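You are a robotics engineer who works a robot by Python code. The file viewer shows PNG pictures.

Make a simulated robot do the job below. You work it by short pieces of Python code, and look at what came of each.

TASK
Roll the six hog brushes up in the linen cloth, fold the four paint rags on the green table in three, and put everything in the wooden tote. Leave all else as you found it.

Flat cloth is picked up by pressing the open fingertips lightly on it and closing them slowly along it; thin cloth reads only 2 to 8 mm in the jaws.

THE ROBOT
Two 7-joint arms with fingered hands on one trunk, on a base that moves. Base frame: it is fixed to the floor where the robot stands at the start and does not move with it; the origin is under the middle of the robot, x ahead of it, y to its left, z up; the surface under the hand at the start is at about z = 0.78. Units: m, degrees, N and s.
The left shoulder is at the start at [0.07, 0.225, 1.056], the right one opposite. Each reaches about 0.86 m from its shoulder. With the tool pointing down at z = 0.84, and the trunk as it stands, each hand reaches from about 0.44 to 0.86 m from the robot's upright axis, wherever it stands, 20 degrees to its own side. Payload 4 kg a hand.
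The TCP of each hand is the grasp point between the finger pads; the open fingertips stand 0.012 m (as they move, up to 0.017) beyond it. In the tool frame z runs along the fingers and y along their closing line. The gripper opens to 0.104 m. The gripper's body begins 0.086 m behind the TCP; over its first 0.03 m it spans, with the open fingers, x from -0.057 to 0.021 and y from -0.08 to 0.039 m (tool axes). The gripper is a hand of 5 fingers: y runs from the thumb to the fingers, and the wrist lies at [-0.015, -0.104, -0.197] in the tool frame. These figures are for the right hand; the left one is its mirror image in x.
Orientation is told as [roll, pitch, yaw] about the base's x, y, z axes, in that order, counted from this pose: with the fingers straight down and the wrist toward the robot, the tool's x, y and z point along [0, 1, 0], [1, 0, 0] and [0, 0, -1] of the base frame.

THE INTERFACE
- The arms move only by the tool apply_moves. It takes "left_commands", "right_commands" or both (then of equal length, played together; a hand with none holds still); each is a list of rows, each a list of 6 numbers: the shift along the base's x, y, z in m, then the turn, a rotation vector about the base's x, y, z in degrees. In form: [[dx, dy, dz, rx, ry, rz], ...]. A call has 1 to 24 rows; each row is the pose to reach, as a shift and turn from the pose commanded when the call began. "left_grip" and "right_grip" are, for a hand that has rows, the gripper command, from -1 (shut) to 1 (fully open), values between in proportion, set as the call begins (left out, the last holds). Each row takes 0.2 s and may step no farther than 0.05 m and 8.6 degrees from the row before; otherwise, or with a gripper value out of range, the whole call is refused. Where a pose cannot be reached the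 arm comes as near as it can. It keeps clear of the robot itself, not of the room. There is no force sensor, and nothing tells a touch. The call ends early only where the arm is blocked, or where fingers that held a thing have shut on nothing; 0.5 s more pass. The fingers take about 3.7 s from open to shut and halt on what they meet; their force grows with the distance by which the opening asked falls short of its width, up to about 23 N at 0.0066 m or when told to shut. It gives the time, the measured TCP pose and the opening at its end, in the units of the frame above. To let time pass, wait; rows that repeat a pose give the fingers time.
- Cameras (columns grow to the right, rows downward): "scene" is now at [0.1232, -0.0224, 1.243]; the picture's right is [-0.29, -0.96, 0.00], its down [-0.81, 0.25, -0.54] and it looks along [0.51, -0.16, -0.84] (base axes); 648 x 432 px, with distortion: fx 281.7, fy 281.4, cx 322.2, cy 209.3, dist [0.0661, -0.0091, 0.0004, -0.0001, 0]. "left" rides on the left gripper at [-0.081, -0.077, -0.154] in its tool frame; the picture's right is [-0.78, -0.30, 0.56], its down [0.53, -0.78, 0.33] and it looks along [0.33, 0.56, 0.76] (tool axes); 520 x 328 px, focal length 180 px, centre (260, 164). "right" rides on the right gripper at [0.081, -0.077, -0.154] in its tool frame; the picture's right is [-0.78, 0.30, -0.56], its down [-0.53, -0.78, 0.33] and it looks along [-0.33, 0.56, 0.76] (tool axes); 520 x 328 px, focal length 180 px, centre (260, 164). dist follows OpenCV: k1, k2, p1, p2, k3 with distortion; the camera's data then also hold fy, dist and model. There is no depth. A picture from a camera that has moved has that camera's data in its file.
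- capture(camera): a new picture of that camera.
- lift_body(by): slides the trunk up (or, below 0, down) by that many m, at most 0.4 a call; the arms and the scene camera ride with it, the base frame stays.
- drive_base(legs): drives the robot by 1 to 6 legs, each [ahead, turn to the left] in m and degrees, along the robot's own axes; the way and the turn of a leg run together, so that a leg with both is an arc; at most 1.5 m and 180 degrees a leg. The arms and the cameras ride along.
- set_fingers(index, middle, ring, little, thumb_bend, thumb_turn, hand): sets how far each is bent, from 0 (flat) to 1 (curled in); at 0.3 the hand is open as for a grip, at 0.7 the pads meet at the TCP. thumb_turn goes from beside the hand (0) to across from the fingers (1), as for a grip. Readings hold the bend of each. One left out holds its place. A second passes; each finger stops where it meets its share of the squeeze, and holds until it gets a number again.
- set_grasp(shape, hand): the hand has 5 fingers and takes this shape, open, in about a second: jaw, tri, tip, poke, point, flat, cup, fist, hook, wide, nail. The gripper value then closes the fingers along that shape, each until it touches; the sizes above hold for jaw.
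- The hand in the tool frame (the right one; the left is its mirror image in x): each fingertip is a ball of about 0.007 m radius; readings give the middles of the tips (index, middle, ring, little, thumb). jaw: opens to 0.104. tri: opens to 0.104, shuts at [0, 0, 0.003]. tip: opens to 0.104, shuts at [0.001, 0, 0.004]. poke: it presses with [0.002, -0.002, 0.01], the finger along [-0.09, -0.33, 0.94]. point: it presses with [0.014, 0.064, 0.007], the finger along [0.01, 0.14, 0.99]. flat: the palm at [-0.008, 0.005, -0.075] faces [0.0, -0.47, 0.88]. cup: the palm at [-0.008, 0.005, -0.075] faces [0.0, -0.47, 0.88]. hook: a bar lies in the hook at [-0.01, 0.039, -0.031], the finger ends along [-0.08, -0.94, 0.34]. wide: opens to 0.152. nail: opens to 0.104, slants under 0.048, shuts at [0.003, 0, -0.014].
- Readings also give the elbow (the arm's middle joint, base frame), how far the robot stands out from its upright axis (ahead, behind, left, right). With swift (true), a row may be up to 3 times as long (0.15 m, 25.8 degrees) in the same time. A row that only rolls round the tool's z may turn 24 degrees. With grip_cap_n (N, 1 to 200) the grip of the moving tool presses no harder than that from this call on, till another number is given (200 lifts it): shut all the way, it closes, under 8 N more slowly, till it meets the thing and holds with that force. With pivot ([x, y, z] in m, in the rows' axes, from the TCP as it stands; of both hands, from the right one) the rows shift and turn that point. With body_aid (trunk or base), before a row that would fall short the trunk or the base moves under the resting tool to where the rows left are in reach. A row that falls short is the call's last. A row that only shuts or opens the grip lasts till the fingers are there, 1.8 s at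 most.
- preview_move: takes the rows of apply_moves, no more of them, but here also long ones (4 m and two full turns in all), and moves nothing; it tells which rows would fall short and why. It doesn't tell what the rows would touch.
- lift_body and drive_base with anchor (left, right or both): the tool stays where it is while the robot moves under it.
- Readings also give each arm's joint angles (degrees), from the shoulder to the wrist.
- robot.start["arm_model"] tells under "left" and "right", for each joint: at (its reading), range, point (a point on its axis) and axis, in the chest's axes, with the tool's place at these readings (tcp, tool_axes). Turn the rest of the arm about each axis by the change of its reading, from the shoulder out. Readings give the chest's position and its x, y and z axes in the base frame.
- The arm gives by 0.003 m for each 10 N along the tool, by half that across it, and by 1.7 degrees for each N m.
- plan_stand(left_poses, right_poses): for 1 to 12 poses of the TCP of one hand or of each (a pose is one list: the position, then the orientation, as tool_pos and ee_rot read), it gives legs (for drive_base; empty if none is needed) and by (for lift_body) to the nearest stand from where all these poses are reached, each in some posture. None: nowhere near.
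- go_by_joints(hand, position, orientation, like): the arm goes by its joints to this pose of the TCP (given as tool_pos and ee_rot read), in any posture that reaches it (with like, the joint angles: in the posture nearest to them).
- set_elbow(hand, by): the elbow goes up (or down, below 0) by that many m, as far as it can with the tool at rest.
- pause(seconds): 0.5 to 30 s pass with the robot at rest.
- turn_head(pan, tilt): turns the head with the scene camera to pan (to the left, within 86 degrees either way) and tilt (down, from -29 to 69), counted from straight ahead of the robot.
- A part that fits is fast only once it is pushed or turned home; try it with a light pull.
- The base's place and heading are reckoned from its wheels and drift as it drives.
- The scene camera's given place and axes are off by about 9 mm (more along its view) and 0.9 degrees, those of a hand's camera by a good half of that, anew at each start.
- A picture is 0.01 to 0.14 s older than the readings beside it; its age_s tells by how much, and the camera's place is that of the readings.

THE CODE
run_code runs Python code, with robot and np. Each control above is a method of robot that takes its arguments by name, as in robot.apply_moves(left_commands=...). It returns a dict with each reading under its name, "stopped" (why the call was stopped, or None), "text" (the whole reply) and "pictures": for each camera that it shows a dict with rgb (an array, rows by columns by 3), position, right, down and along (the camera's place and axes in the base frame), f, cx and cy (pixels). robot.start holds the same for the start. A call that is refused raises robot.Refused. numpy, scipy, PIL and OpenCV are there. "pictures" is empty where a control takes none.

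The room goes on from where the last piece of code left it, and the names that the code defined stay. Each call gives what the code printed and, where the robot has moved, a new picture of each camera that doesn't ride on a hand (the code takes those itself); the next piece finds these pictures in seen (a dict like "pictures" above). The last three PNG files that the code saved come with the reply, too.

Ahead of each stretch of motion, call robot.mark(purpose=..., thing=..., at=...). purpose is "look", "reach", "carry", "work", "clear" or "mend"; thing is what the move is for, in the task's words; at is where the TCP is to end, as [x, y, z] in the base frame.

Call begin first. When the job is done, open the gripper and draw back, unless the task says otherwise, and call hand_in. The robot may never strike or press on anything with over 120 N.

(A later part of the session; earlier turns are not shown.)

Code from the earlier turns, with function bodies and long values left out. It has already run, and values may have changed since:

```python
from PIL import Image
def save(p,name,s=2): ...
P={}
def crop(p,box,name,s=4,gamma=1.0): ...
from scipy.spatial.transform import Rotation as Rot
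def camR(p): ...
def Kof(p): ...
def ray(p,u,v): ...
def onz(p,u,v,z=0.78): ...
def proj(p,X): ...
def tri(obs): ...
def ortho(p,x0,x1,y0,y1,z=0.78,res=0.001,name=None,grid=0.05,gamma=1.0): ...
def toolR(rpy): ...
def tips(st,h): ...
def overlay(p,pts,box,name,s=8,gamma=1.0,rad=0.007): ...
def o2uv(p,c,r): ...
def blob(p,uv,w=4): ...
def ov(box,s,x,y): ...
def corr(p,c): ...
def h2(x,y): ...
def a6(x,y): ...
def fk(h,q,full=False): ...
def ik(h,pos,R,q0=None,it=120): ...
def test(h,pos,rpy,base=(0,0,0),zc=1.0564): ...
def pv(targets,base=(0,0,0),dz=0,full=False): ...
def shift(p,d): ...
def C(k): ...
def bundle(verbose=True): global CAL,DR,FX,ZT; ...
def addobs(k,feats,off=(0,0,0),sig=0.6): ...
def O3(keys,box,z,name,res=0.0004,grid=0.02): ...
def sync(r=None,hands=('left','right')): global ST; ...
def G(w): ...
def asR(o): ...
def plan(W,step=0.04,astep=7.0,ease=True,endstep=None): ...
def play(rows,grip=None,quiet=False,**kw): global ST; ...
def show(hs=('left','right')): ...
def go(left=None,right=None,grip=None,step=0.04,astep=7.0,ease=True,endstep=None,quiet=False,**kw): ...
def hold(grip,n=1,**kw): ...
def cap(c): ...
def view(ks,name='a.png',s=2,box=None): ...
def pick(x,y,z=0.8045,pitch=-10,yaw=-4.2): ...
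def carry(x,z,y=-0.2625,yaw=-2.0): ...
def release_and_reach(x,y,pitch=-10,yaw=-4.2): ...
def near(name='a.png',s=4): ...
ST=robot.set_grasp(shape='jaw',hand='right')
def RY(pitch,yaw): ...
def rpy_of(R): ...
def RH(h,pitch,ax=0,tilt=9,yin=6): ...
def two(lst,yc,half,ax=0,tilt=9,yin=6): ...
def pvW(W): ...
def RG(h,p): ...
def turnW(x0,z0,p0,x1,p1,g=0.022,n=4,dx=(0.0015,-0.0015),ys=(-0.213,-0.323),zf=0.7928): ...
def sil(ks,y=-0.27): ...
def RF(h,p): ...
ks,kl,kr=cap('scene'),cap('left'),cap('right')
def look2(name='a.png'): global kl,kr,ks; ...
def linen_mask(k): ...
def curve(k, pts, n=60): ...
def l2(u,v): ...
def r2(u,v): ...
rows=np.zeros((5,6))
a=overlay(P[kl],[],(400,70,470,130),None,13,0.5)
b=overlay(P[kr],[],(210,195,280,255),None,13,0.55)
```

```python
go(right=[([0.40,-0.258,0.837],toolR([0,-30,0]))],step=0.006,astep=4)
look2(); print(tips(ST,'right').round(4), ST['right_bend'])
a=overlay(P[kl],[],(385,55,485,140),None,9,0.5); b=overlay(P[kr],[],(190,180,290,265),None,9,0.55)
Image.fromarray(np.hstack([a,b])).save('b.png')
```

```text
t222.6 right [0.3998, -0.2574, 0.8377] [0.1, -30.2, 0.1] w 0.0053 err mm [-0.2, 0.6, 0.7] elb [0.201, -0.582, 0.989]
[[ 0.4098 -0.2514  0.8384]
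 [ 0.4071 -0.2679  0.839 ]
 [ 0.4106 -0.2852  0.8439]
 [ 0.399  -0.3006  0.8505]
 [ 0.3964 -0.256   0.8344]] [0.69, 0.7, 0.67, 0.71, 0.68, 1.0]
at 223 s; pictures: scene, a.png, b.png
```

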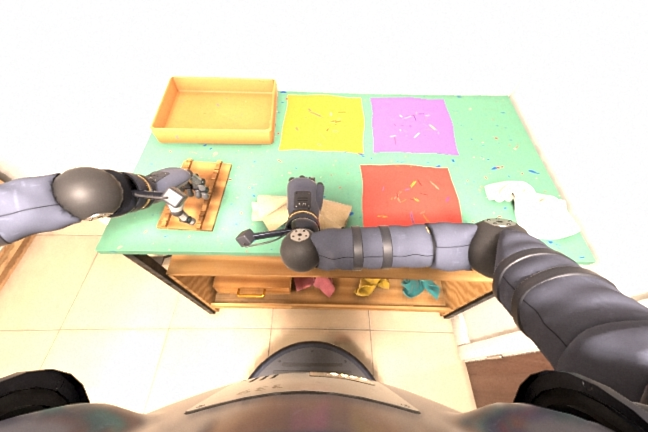

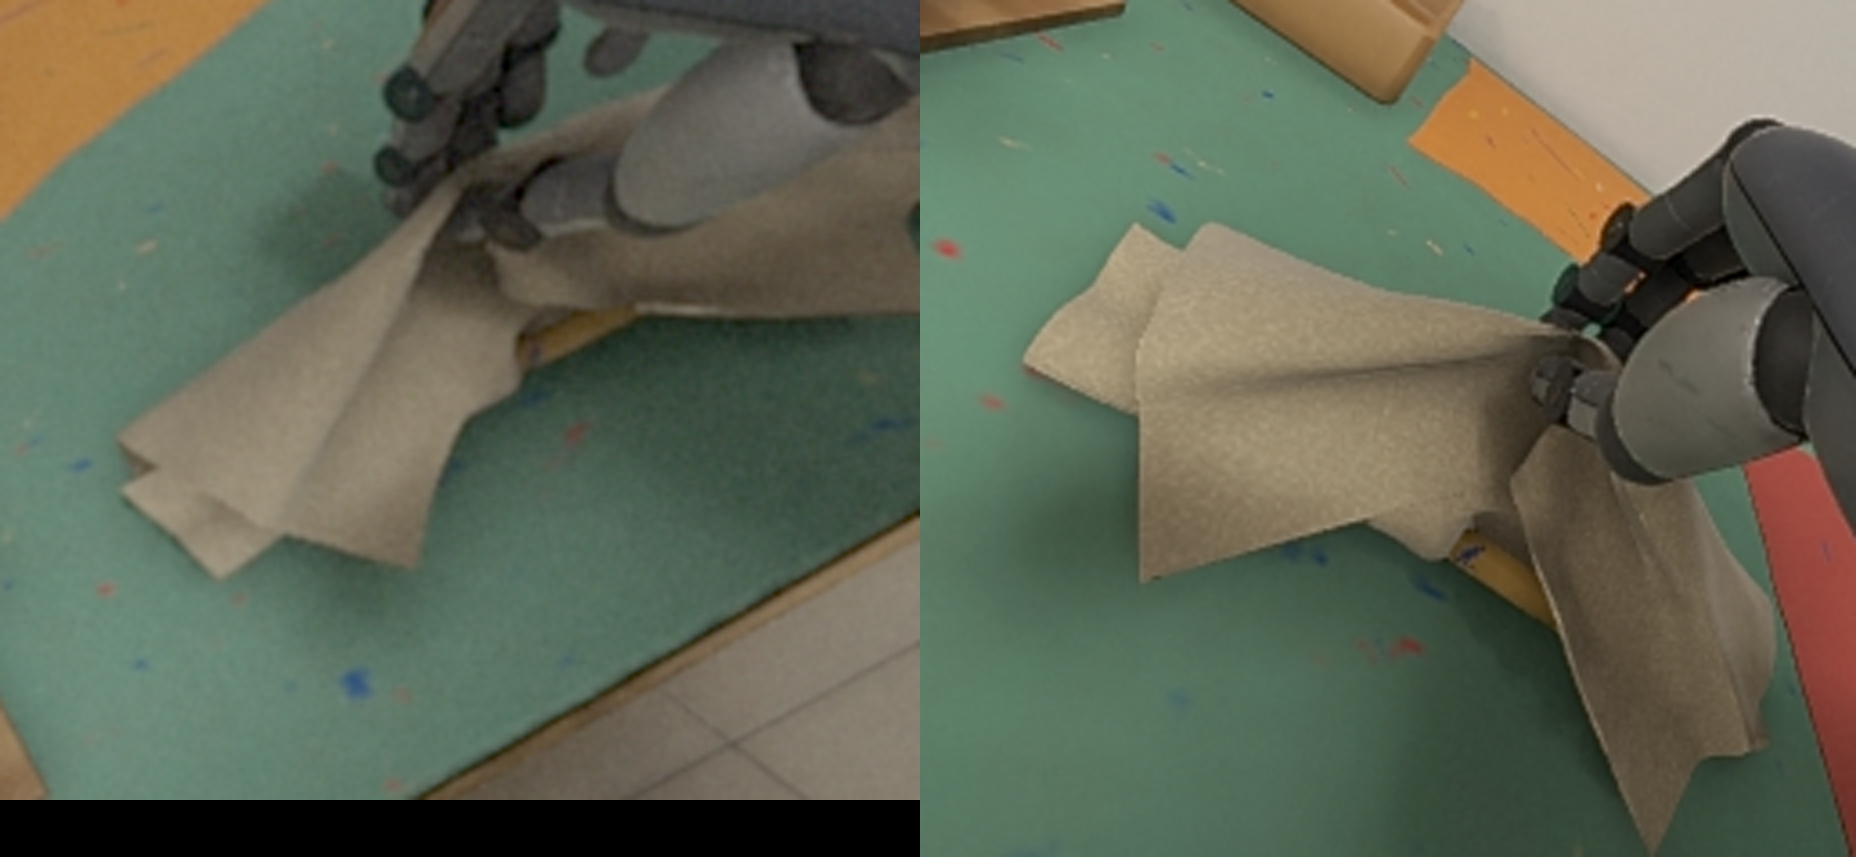

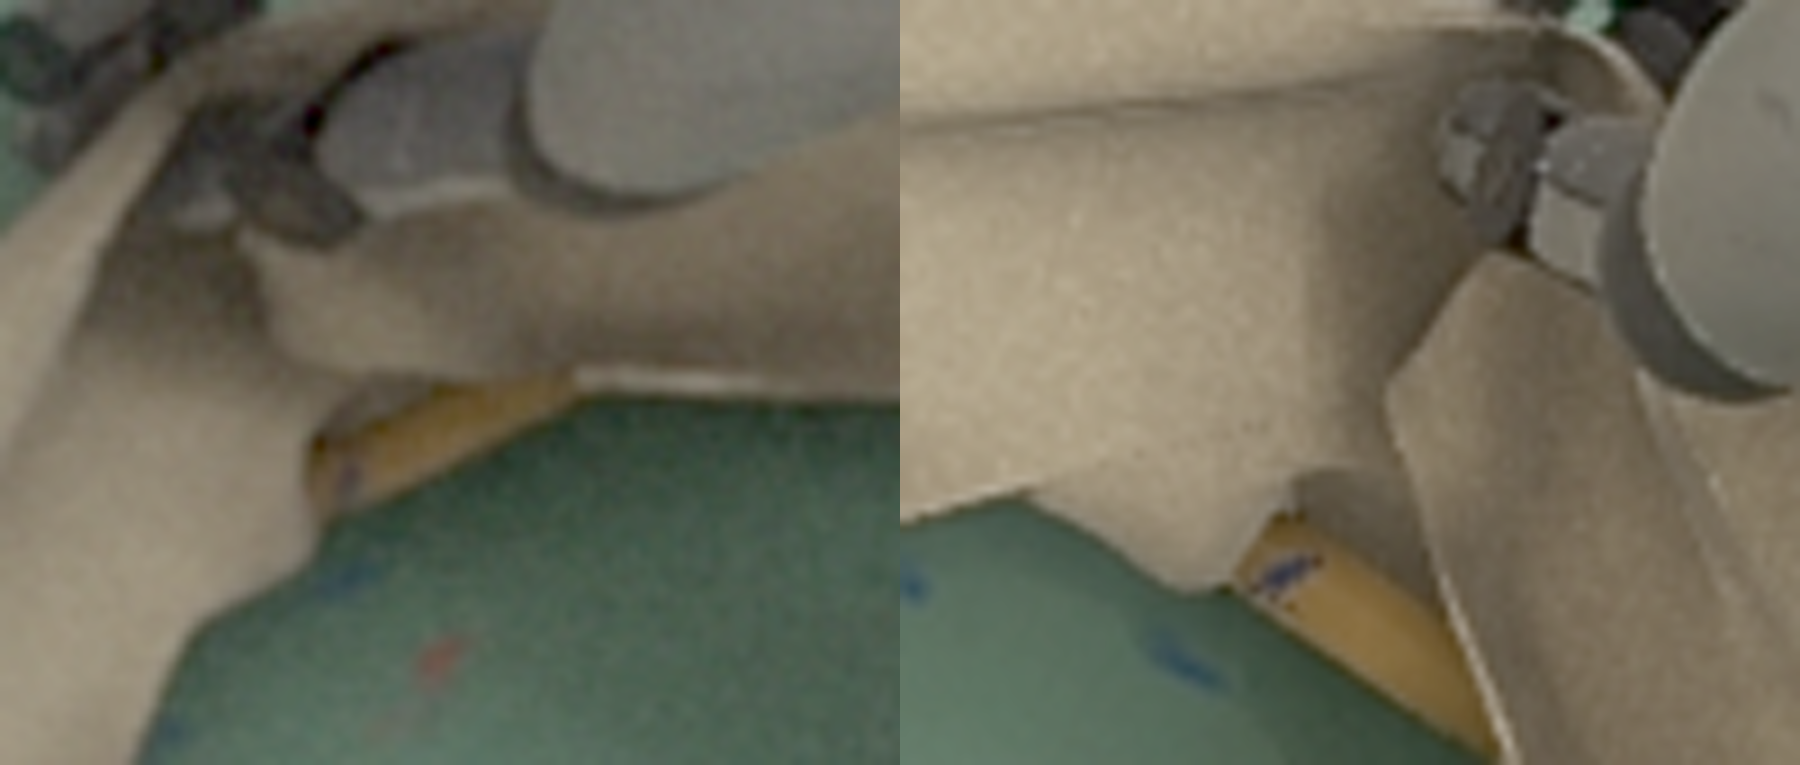

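```python
robot.mark(purpose='mend',thing='linen cloth rolled round the hog brushes',at=[0.428,-0.258,0.852])
go(right=[([0.428,-0.258,0.852],toolR([0,-36,0]))],step=0.01,astep=4)
ks,kl,kr=cap('scene'),cap('left'),cap('right')
a=overlay(P[kl],[],(300,10,520,190),None,4.2,0.6); b=overlay(P[kr],[],(100,130,330,328),None,4,0.7)
H=max(a.shape[0],b.shape[0]); Image.fromarray(np.hstack([np.pad(i,((0,H-i.shape[0]),(0,0),(0,0))) for i in (a,b)])).save('a.png')
O3([ks,kl,kr],(0.31,0.47,-0.41,-0.12),0.788,'b.png',res=0.0005)
```

```text
t224.4 right [0.428, -0.2578, 0.8518] [-0.3, -36.1, 0.2] w 0.0051 err mm [0.0, 0.2, -0.2] elb [0.206, -0.58, 0.994]
at 225 s; pictures: scene, a.png, b.png
```

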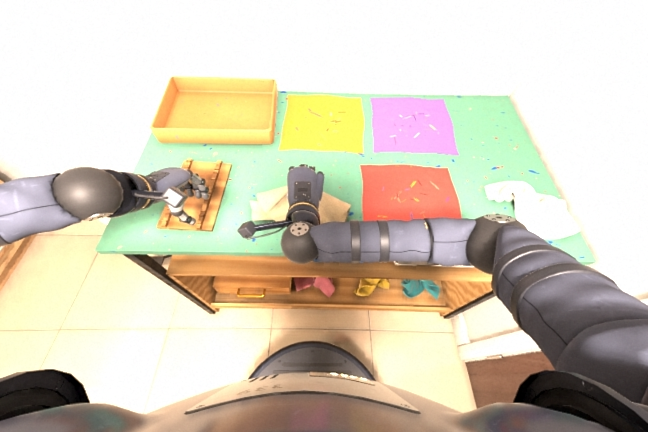

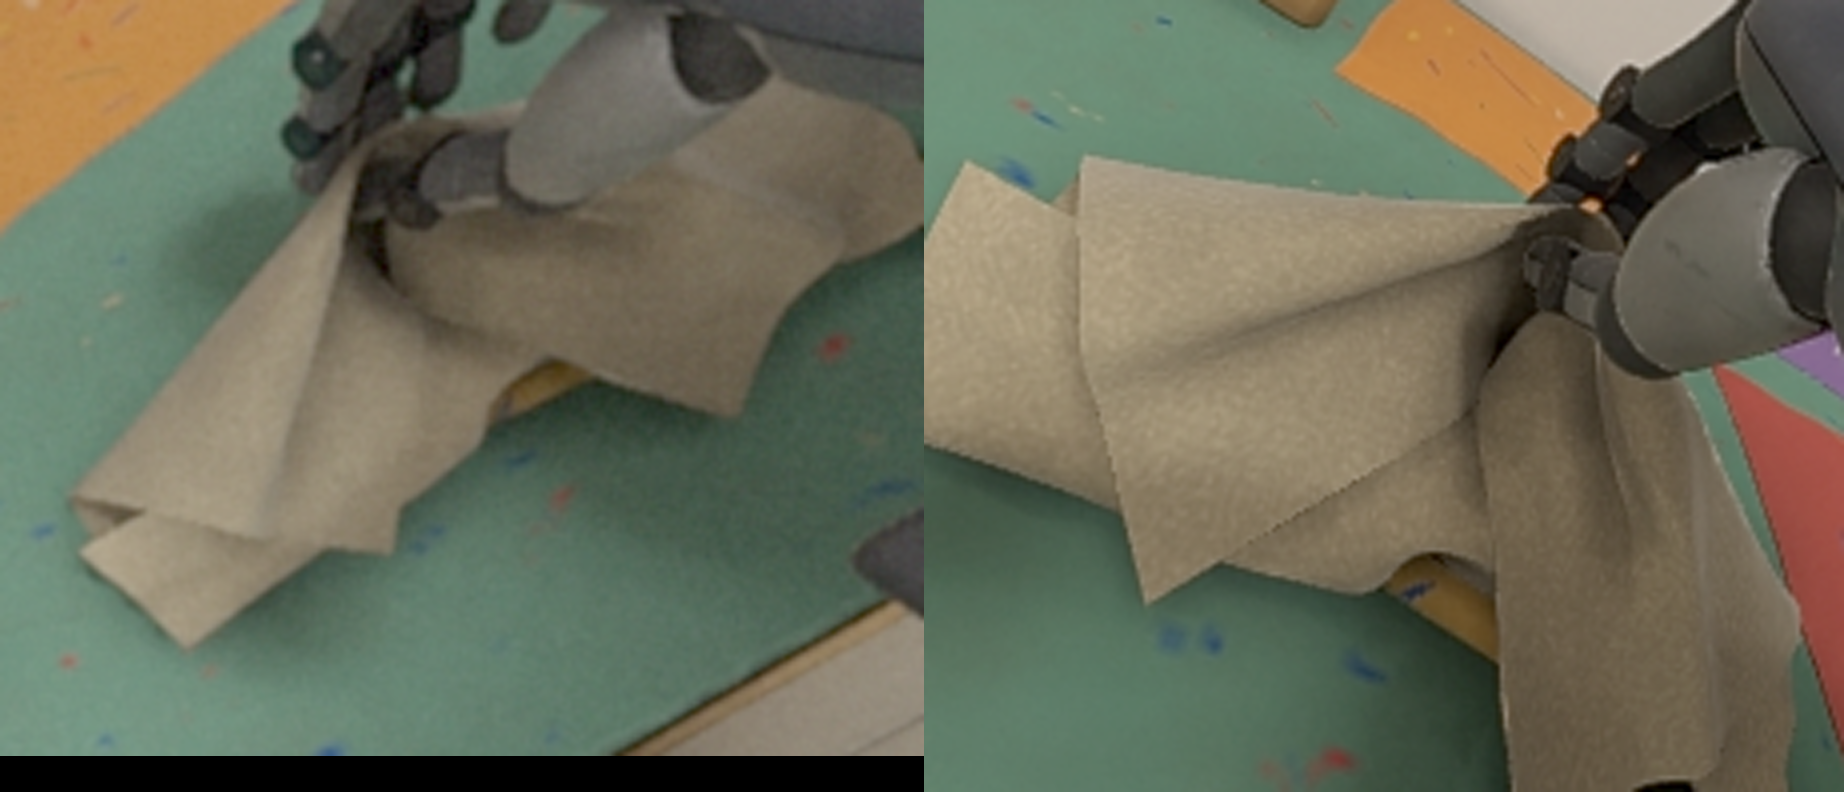

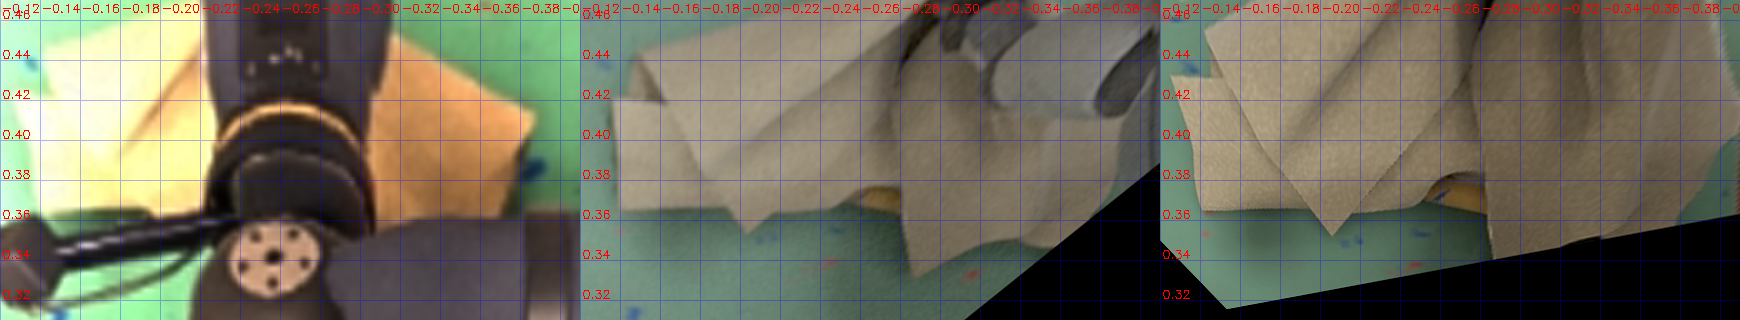

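```python
robot.mark(purpose='mend',thing='linen cloth rolled round the hog brushes',at=[0.374,-0.258,0.82])
go(right=[([0.405,-0.258,0.848],toolR([0,-22,0])),([0.386,-0.258,0.836],toolR([0,-5,0])),([0.375,-0.258,0.821],toolR([0,10,0]))],step=0.012,astep=6)
look2('b.png')
go(right=[([0.362,-0.258,0.821],toolR([0,10,0]))],grip={'right':G(0.04)},step=0.002,ease=False)
look2()
```

```text
t227.0 right [0.3744, -0.2575, 0.8221] [0.0, 10.2, 0.1] w 0.005 err mm [-0.6, 0.5, 1.1] elb [0.218, -0.569, 1.006]
t229.3 right [0.3623, -0.2575, 0.8218] [0.0, 10.0, 0.1] w 0.0408 err mm [0.3, 0.5, 0.8] elb [0.217, -0.572, 1.005]
at 230 s; pictures: scene, b.png, a.png
```

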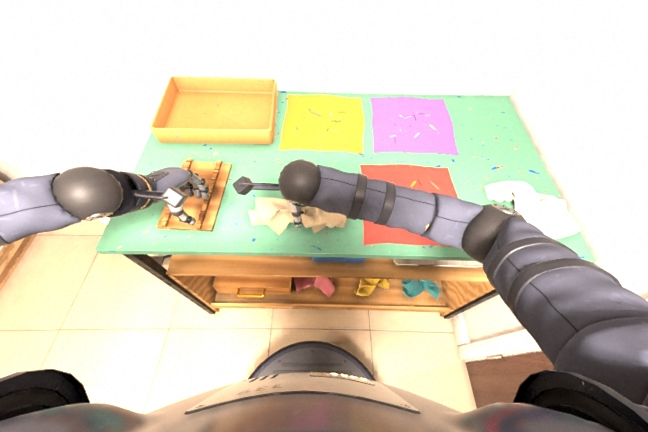

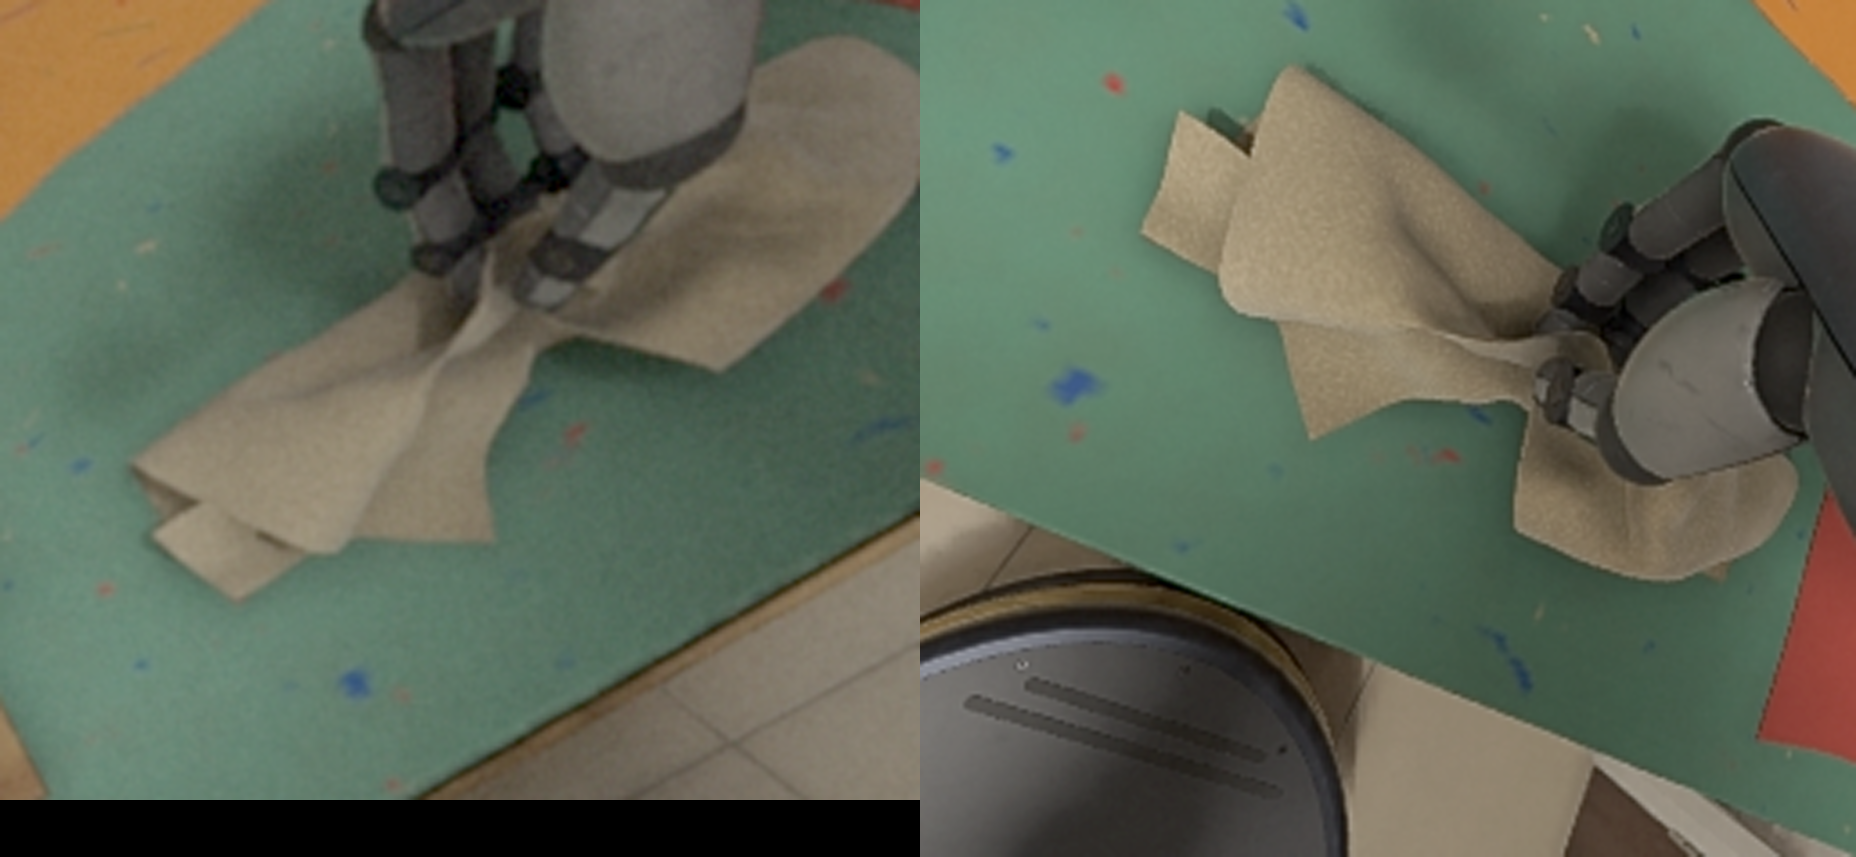

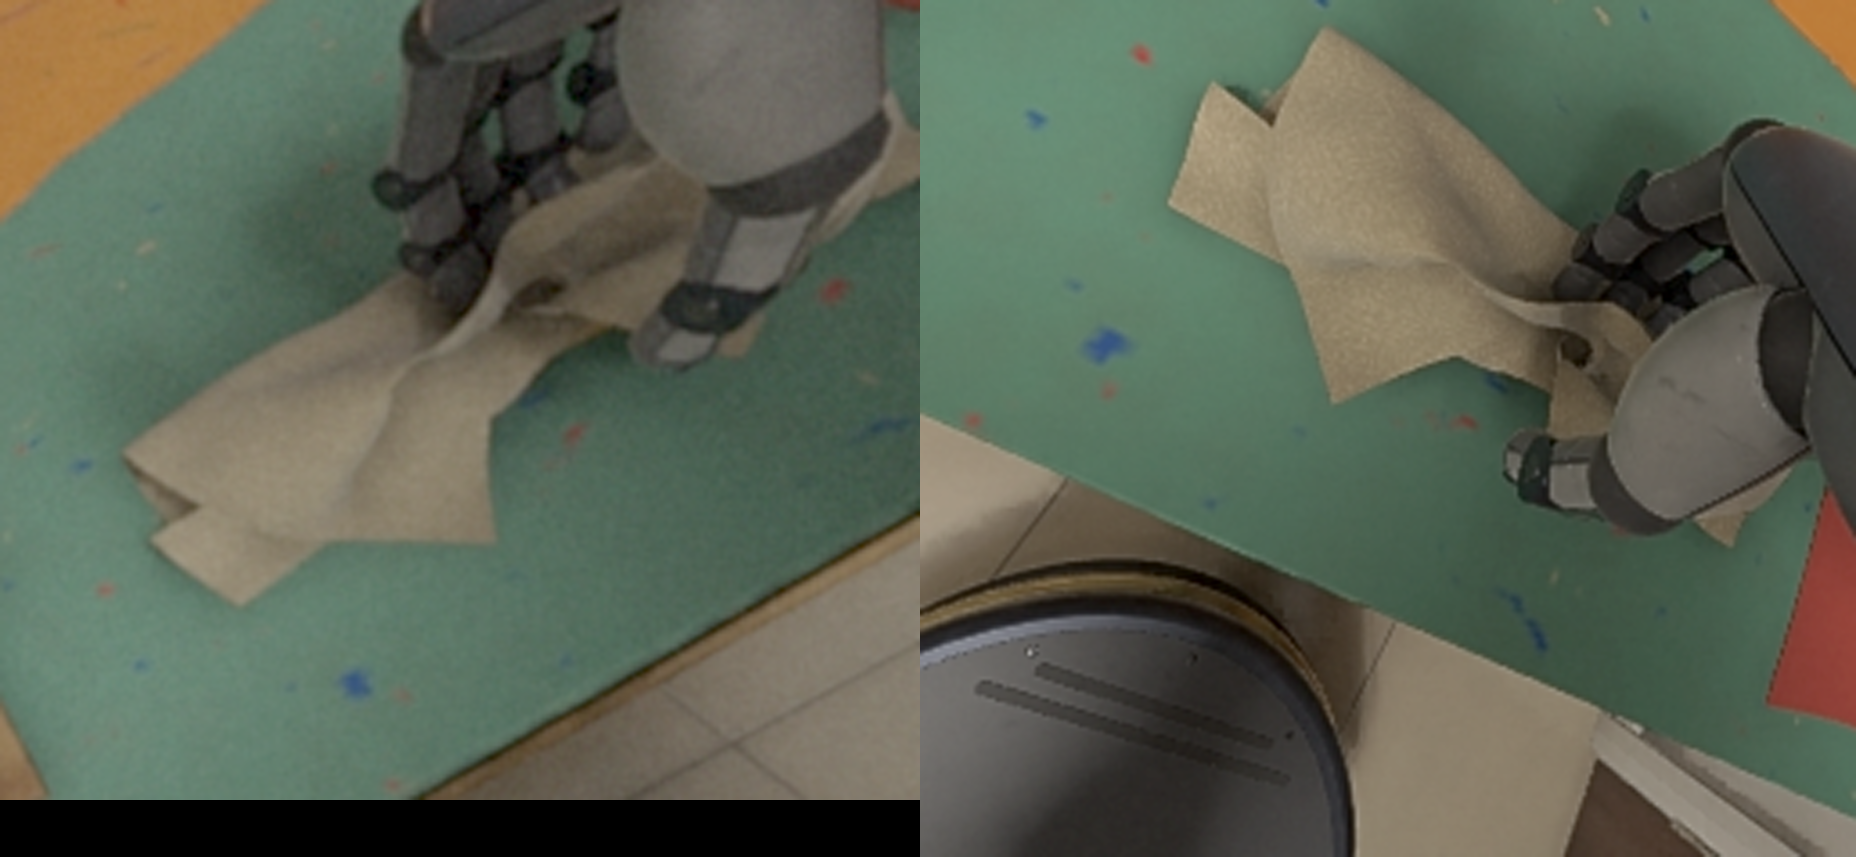

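```python
L,Rr=C(kl),C(kr)
print('left corner',tri([(L,*l2(495,541)),(Rr,*r2(1333,403))]))
go(right=[([0.366,-0.26,0.845],toolR([0,6,0])),([0.36,-0.31,0.865],toolR([3,0,0])),([0.355,-0.37,0.865],RF('right',0))],step=0.03)
ks,kl,kr=cap('scene'),cap('left'),cap('right')
a=overlay(P[kl],[],(300,10,520,190),None,4.2,0.6); b=overlay(P[kr],[],(60,60,290,258),None,4,0.7)
H=max(a.shape[0],b.shape[0]); Image.fromarray(np.hstack([np.pad(i,((0,H-i.shape[0]),(0,0),(0,0))) for i in (a,b)])).save('a.png')
O3([ks,kl,kr],(0.31,0.47,-0.41,-0.12),0.788,'b.png',res=0.0005)
view([ks],'s.png',9,(230,170,380,250))
```

```text
left corner (array([ 0.3275167 , -0.20823388,  0.78088917]), [array([-0.3, -0.1]), array([-0. ,  0.3])])
t234.7 right [0.3543, -0.3697, 0.866] [7.2, -0.9, 6.1] w 0.0397 err mm [-0.7, 0.3, 1.0] elb [0.16, -0.717, 1.037]
at 235 s; pictures: scene, a.png, b.png, s.png
```

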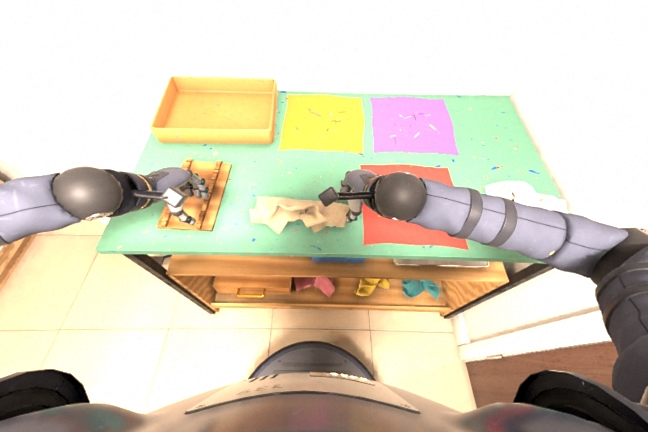

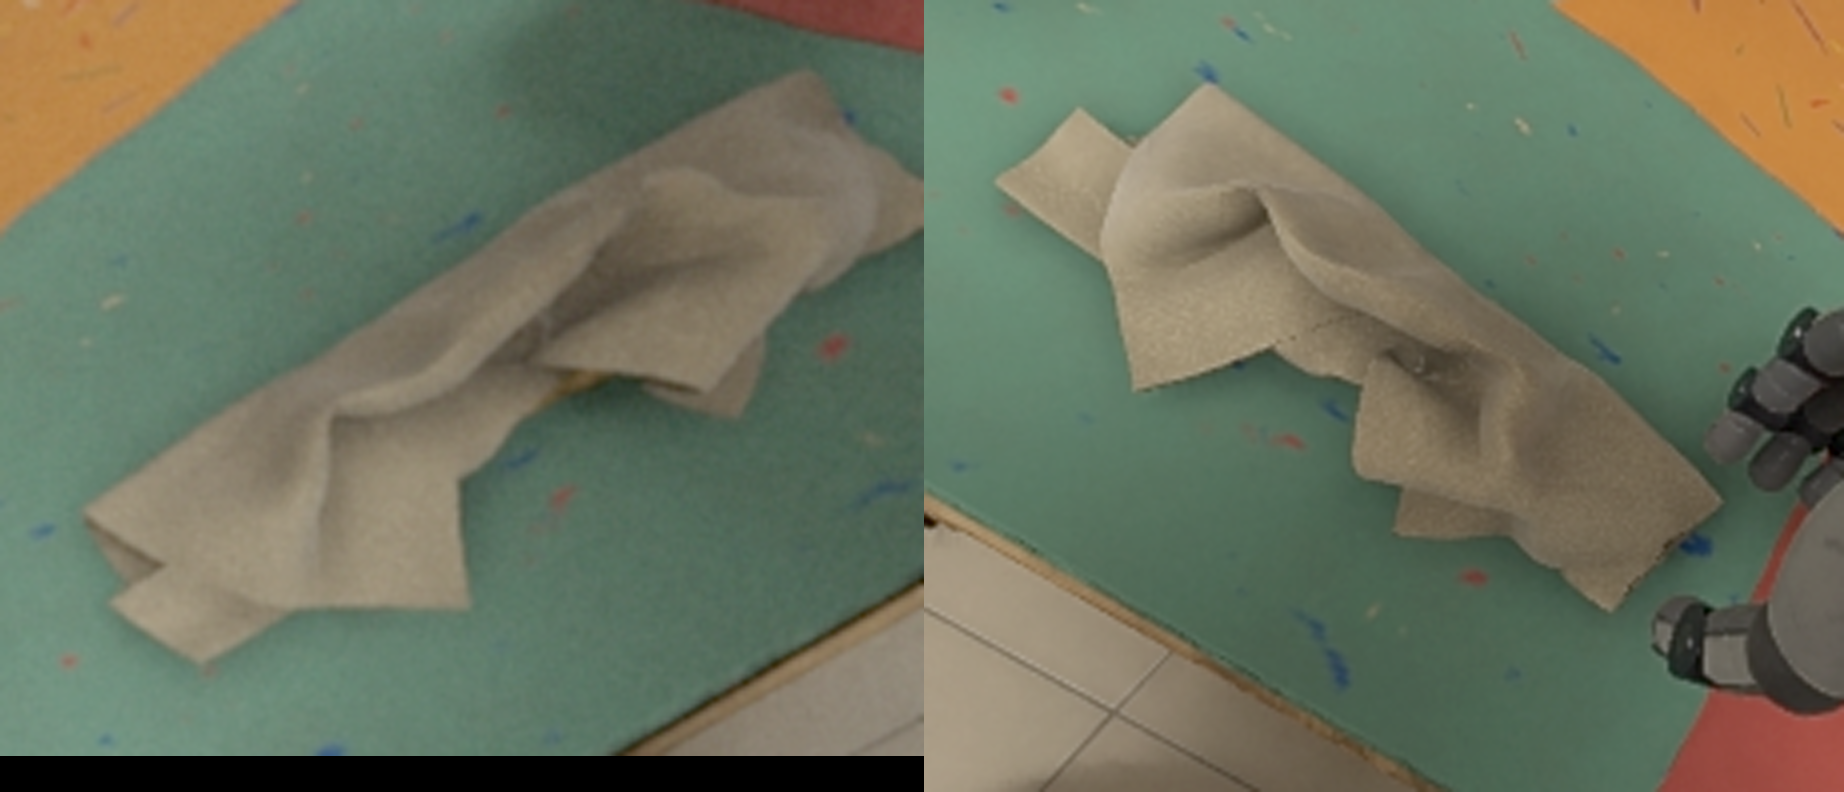

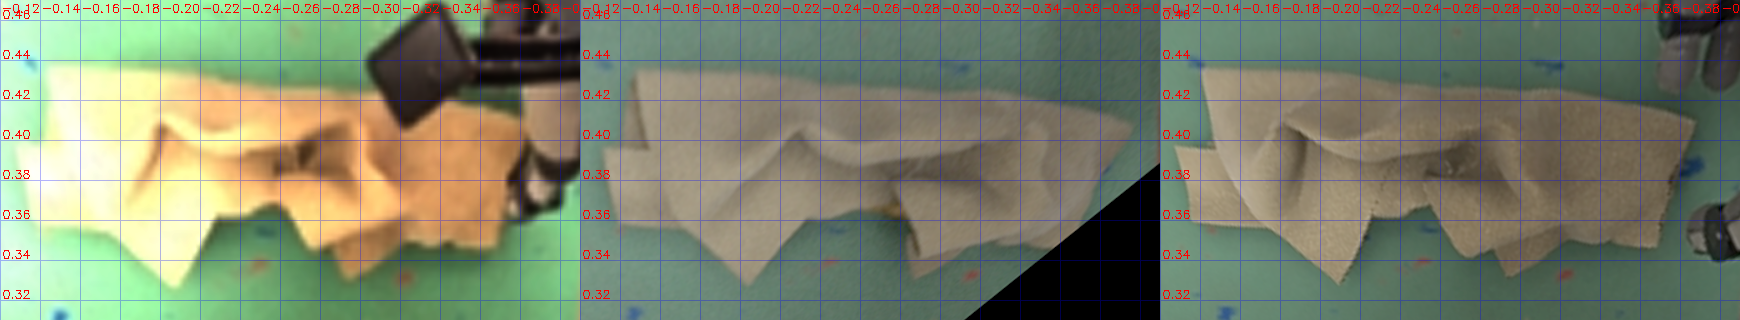

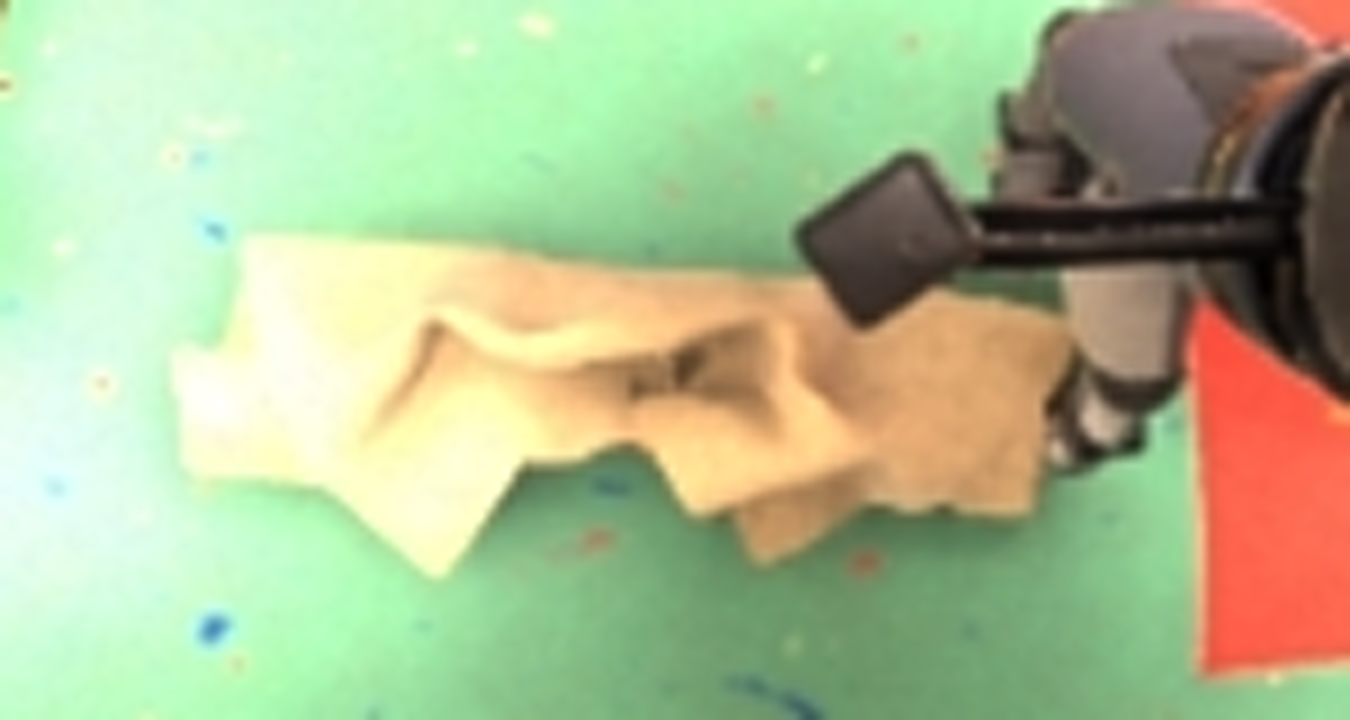

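```python
L,Rr,S=C(kl),C(kr),C(ks)
def l3(u,v): return (300+u/4.2-0.38,10+v/4.2-0.38)
def r3(u,v): return (60+(u-924)/4-0.375,60+v/4-0.375)
def s3(u,v): return (230+u/9-0.444,170+v/9-0.444)
for n,a,b,c in [('Lcorner',(470,608),(1134,390),(438,580)),('Rcorner',(742,417),(1395,534),(765,568)),('Zfold',(710,390),(1355,470),(697,518)),('ridgeL',(332,412),(1262,187),(436,318)),('n5L',(85,510),(1212,84),(248,235)),('n0L',(110,603),(1081,109),(172,345)),('n2L',(204,665),(995,182),(185,475)),('n5R',(810,71),(1722,500),(1075,322))]:
    X,e=tri([(L,*l3(*a)),(Rr,*r3(*b)),(S,*s3(*c))]); print(n,X.round(4),np.round(e,1).tolist())
def thumb_pose(h,tip,R,w):
    t=np.array([0,-(w/2+0.008),0.0028]); return (np.array(tip)-R@t,R)
def campos(h,p,R): return np.array(p)+R@np.array([0.081 if h=='right' else -0.081,-0.077,-0.154])
w=0.09
A={'left':thumb_pose('left',[0.336,-0.206,0.788],RH('left',-22,0,19,8),w),'right':thumb_pose('right',[0.338,-0.299,0.788],RH('right',-22,0,19,8),w)}
B={'left':thumb_pose('left',[0.325,-0.143,0.788],RH('left',-22,0,10,4),w),'right':thumb_pose('right',[0.314,-0.379,0.788],RH('right',-22,0,10,4),w)}
for h in A:
    p,R=A[h]; s=1 if h=='right' else -1
    print(h,p.round(3),'cam',campos(h,p,R).round(3),'tips',(p+np.array([[0.006*s,0.053,0.003],[-0.011*s,0.053,0.004],[-0.028*s,0.053,0],[-0.043*s,0.052,-0.017]])@R.T).round(3).tolist())
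print(pvW({h:[A[h],B[h]] for h in A}))
```

```text
Lcorner [ 0.3289 -0.2067  0.7823] [[-0.3, -0.1], [-0.4, 0.5], [0.0, -0.2]]
Rcorner [ 0.333  -0.2941  0.7806] [[-0.4, -0.6], [0.2, 0.7], [-0.4, 0.1]]
Zfold [ 0.3355 -0.2761  0.8063] [[-0.1, -0.1], [0.2, 0.9], [-0.3, -0.3]]
ridgeL [ 0.3835 -0.2066  0.8296] [[-0.4, -0.8], [-0.8, 1.6], [-0.2, -0.4]]
n5L [ 0.4308 -0.147   0.7952] [[-0.5, -0.5], [-0.2, -0.1], [0.1, 0.4]]
n0L [ 0.3947 -0.1305  0.7924] [[-0.9, -0.5], [-0.7, -0.6], [0.5, 0.6]]
n2L [ 0.3566 -0.1385  0.7916] [[-0.7, -0.0], [-1.4, 0.7], [0.5, -0.4]]
n5R [ 0.401  -0.3827  0.7997] [[-0.9, -1.2], [-1.0, 0.5], [0.3, 0.2]]
left [ 0.383 -0.212  0.812] cam [ 0.239 -0.228  0.936] tips [[0.43, -0.226, 0.833], [0.435, -0.21, 0.828], [0.438, -0.193, 0.827], [0.434, -0.173, 0.838]]
right [ 0.385 -0.293  0.812] cam [ 0.241 -0.277  0.936] tips [[0.432, -0.279, 0.833], [0.437, -0.295, 0.828], [0.44, -0.312, 0.827], [0.436, -0.332, 0.838]]
every row is in reach
at 235 s; pictures: scene
```

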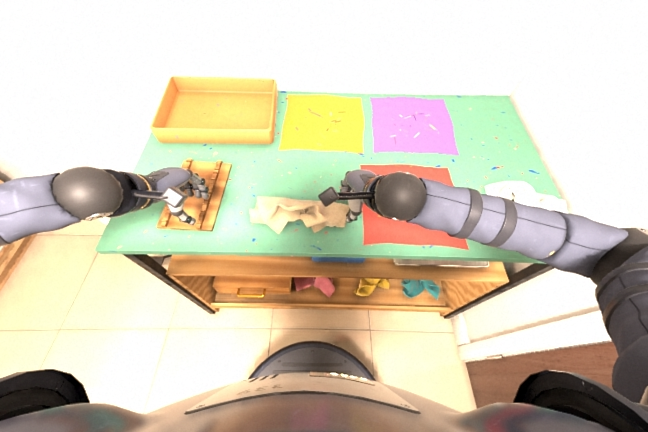

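```python
robot.mark(purpose='mend',thing='linen cloth',at=[0.385,-0.293,0.812])
def offs(P_,d): return (np.array(P_[0])+d,P_[1])
W={'left':[([0.355,-0.13,0.868],RH('left',-12,0,14,8)),offs(A['left'],[-0.016,0.004,0.04]),offs(A['left'],[-0.008,0,0.012])],
   'right':[([0.358,-0.335,0.868],RH('right',-12,0,14,8)),offs(A['right'],[-0.016,-0.004,0.04]),offs(A['right'],[-0.008,0,0.012])]}
go(**W,grip={'left':G(0.09),'right':G(0.09)},step=0.025,astep=5,endstep=0.005,grip_cap_n=200)
ks,kl,kr=cap('scene'),cap('left'),cap('right')
view([kl,kr],'h.png',1.8)
for h in A: print(tips(ST,h).round(4)[[0,4]])
```

```text
t237.2 left [0.3751, -0.2122, 0.824] [-15.6, -24.4, -8.3] w 0.0918 err mm [0.3, -0.1, -0.3] elb [0.119, 0.165, 1.025]
t237.2 right [0.3762, -0.2923, 0.824] [15.5, -24.2, 8.6] w 0.091 err mm [-0.6, 0.6, -0.3] elb [0.126, -0.68, 0.974]
[[ 0.4222 -0.227   0.8438]
 [ 0.3283 -0.207   0.8001]]
[[ 0.4231 -0.279   0.8434]
 [ 0.3289 -0.2981  0.7993]]
at 237 s; pictures: scene, h.png
```

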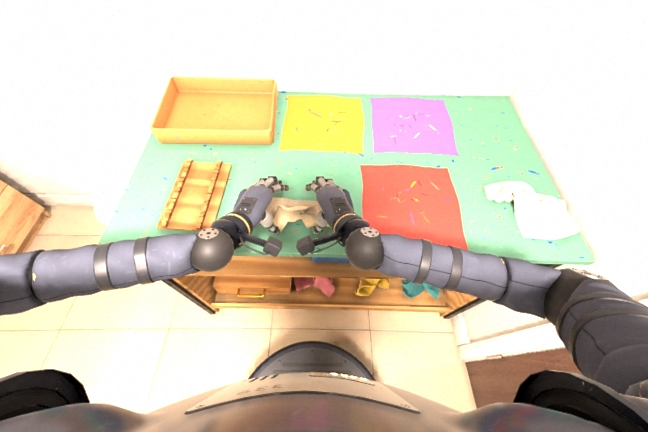

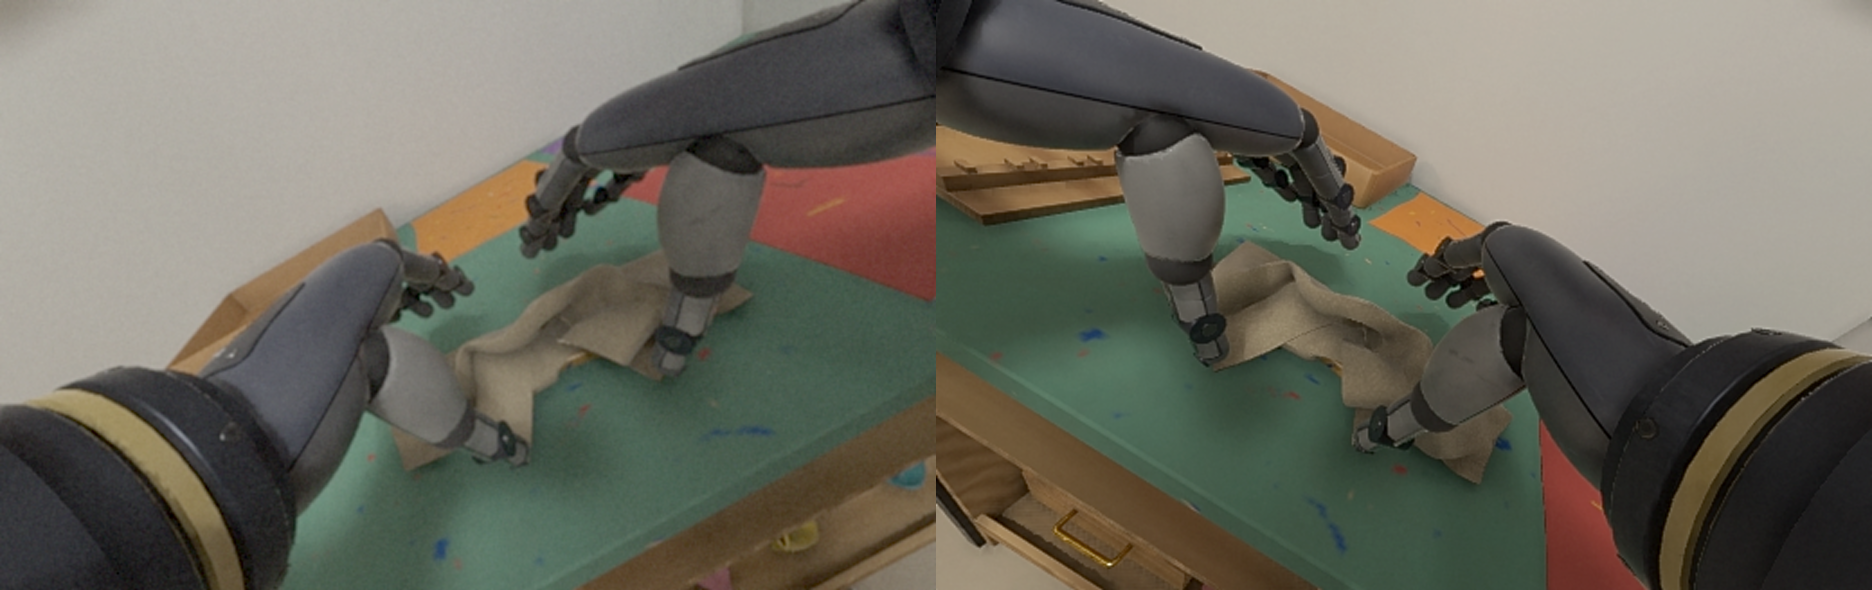

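```python
def mix(a,b,t):
    return (np.array(a[0])*(1-t)+np.array(b[0])*t,(Rot.from_rotvec(t*Rot.from_matrix(b[1]@a[1].T).as_rotvec())).as_matrix()@a[1])
A={'left':thumb_pose('left',[0.3375,-0.2055,0.788],RH('left',-22,0,19,8),0.091),'right':thumb_pose('right',[0.3405,-0.3005,0.788],RH('right',-22,0,19,8),0.091)}
go(**{h:[offs(A[h],[0,0,0.004]),A[h]] for h in A},step=0.006,endstep=0.002)
kl,kr=near('b.png')
go(**{h:[offs(mix(A[h],B[h],0.25),[-0.004,0,0]),offs(mix(A[h],B[h],0.55),[-0.003,0,0])] for h in A},step=0.008,astep=3)
ks,kl,kr=cap('scene'),cap('left'),cap('right')
view([kl,kr],'h.png',1.8); view([ks],'s.png',9,(230,170,380,250))
for h in A: print(tips(ST,h).round(4)[[0,4]])
```

```text
t238.6 left [0.3845, -0.2117, 0.8142] [-15.6, -24.3, -8.3] w 0.0917 err mm [-0.2, -0.1, 1.7] elb [0.12, 0.161, 1.021]
t238.6 right [0.3872, -0.2947, 0.814] [15.5, -24.2, 8.6] w 0.091 err mm [-0.5, -0.3, 1.5] elb [0.126, -0.678, 0.973]
t240.6 left [0.3749, -0.1762, 0.8131] [-12.0, -23.0, -6.1] w 0.0902 err mm [-0.2, -0.6, 1.4] elb [0.11, 0.178, 1.033]
t240.6 right [0.3698, -0.3389, 0.813] [12.0, -23.1, 6.0] w 0.0894 err mm [-0.6, 0.3, 1.3] elb [0.11, -0.705, 0.981]
[[ 0.4232 -0.1891  0.8313]
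 [ 0.3261 -0.1712  0.7896]]
[[ 0.4178 -0.3279  0.8311]
 [ 0.3214 -0.3433  0.7891]]
at 241 s; pictures: scene, b.png, h.png, s.png
```

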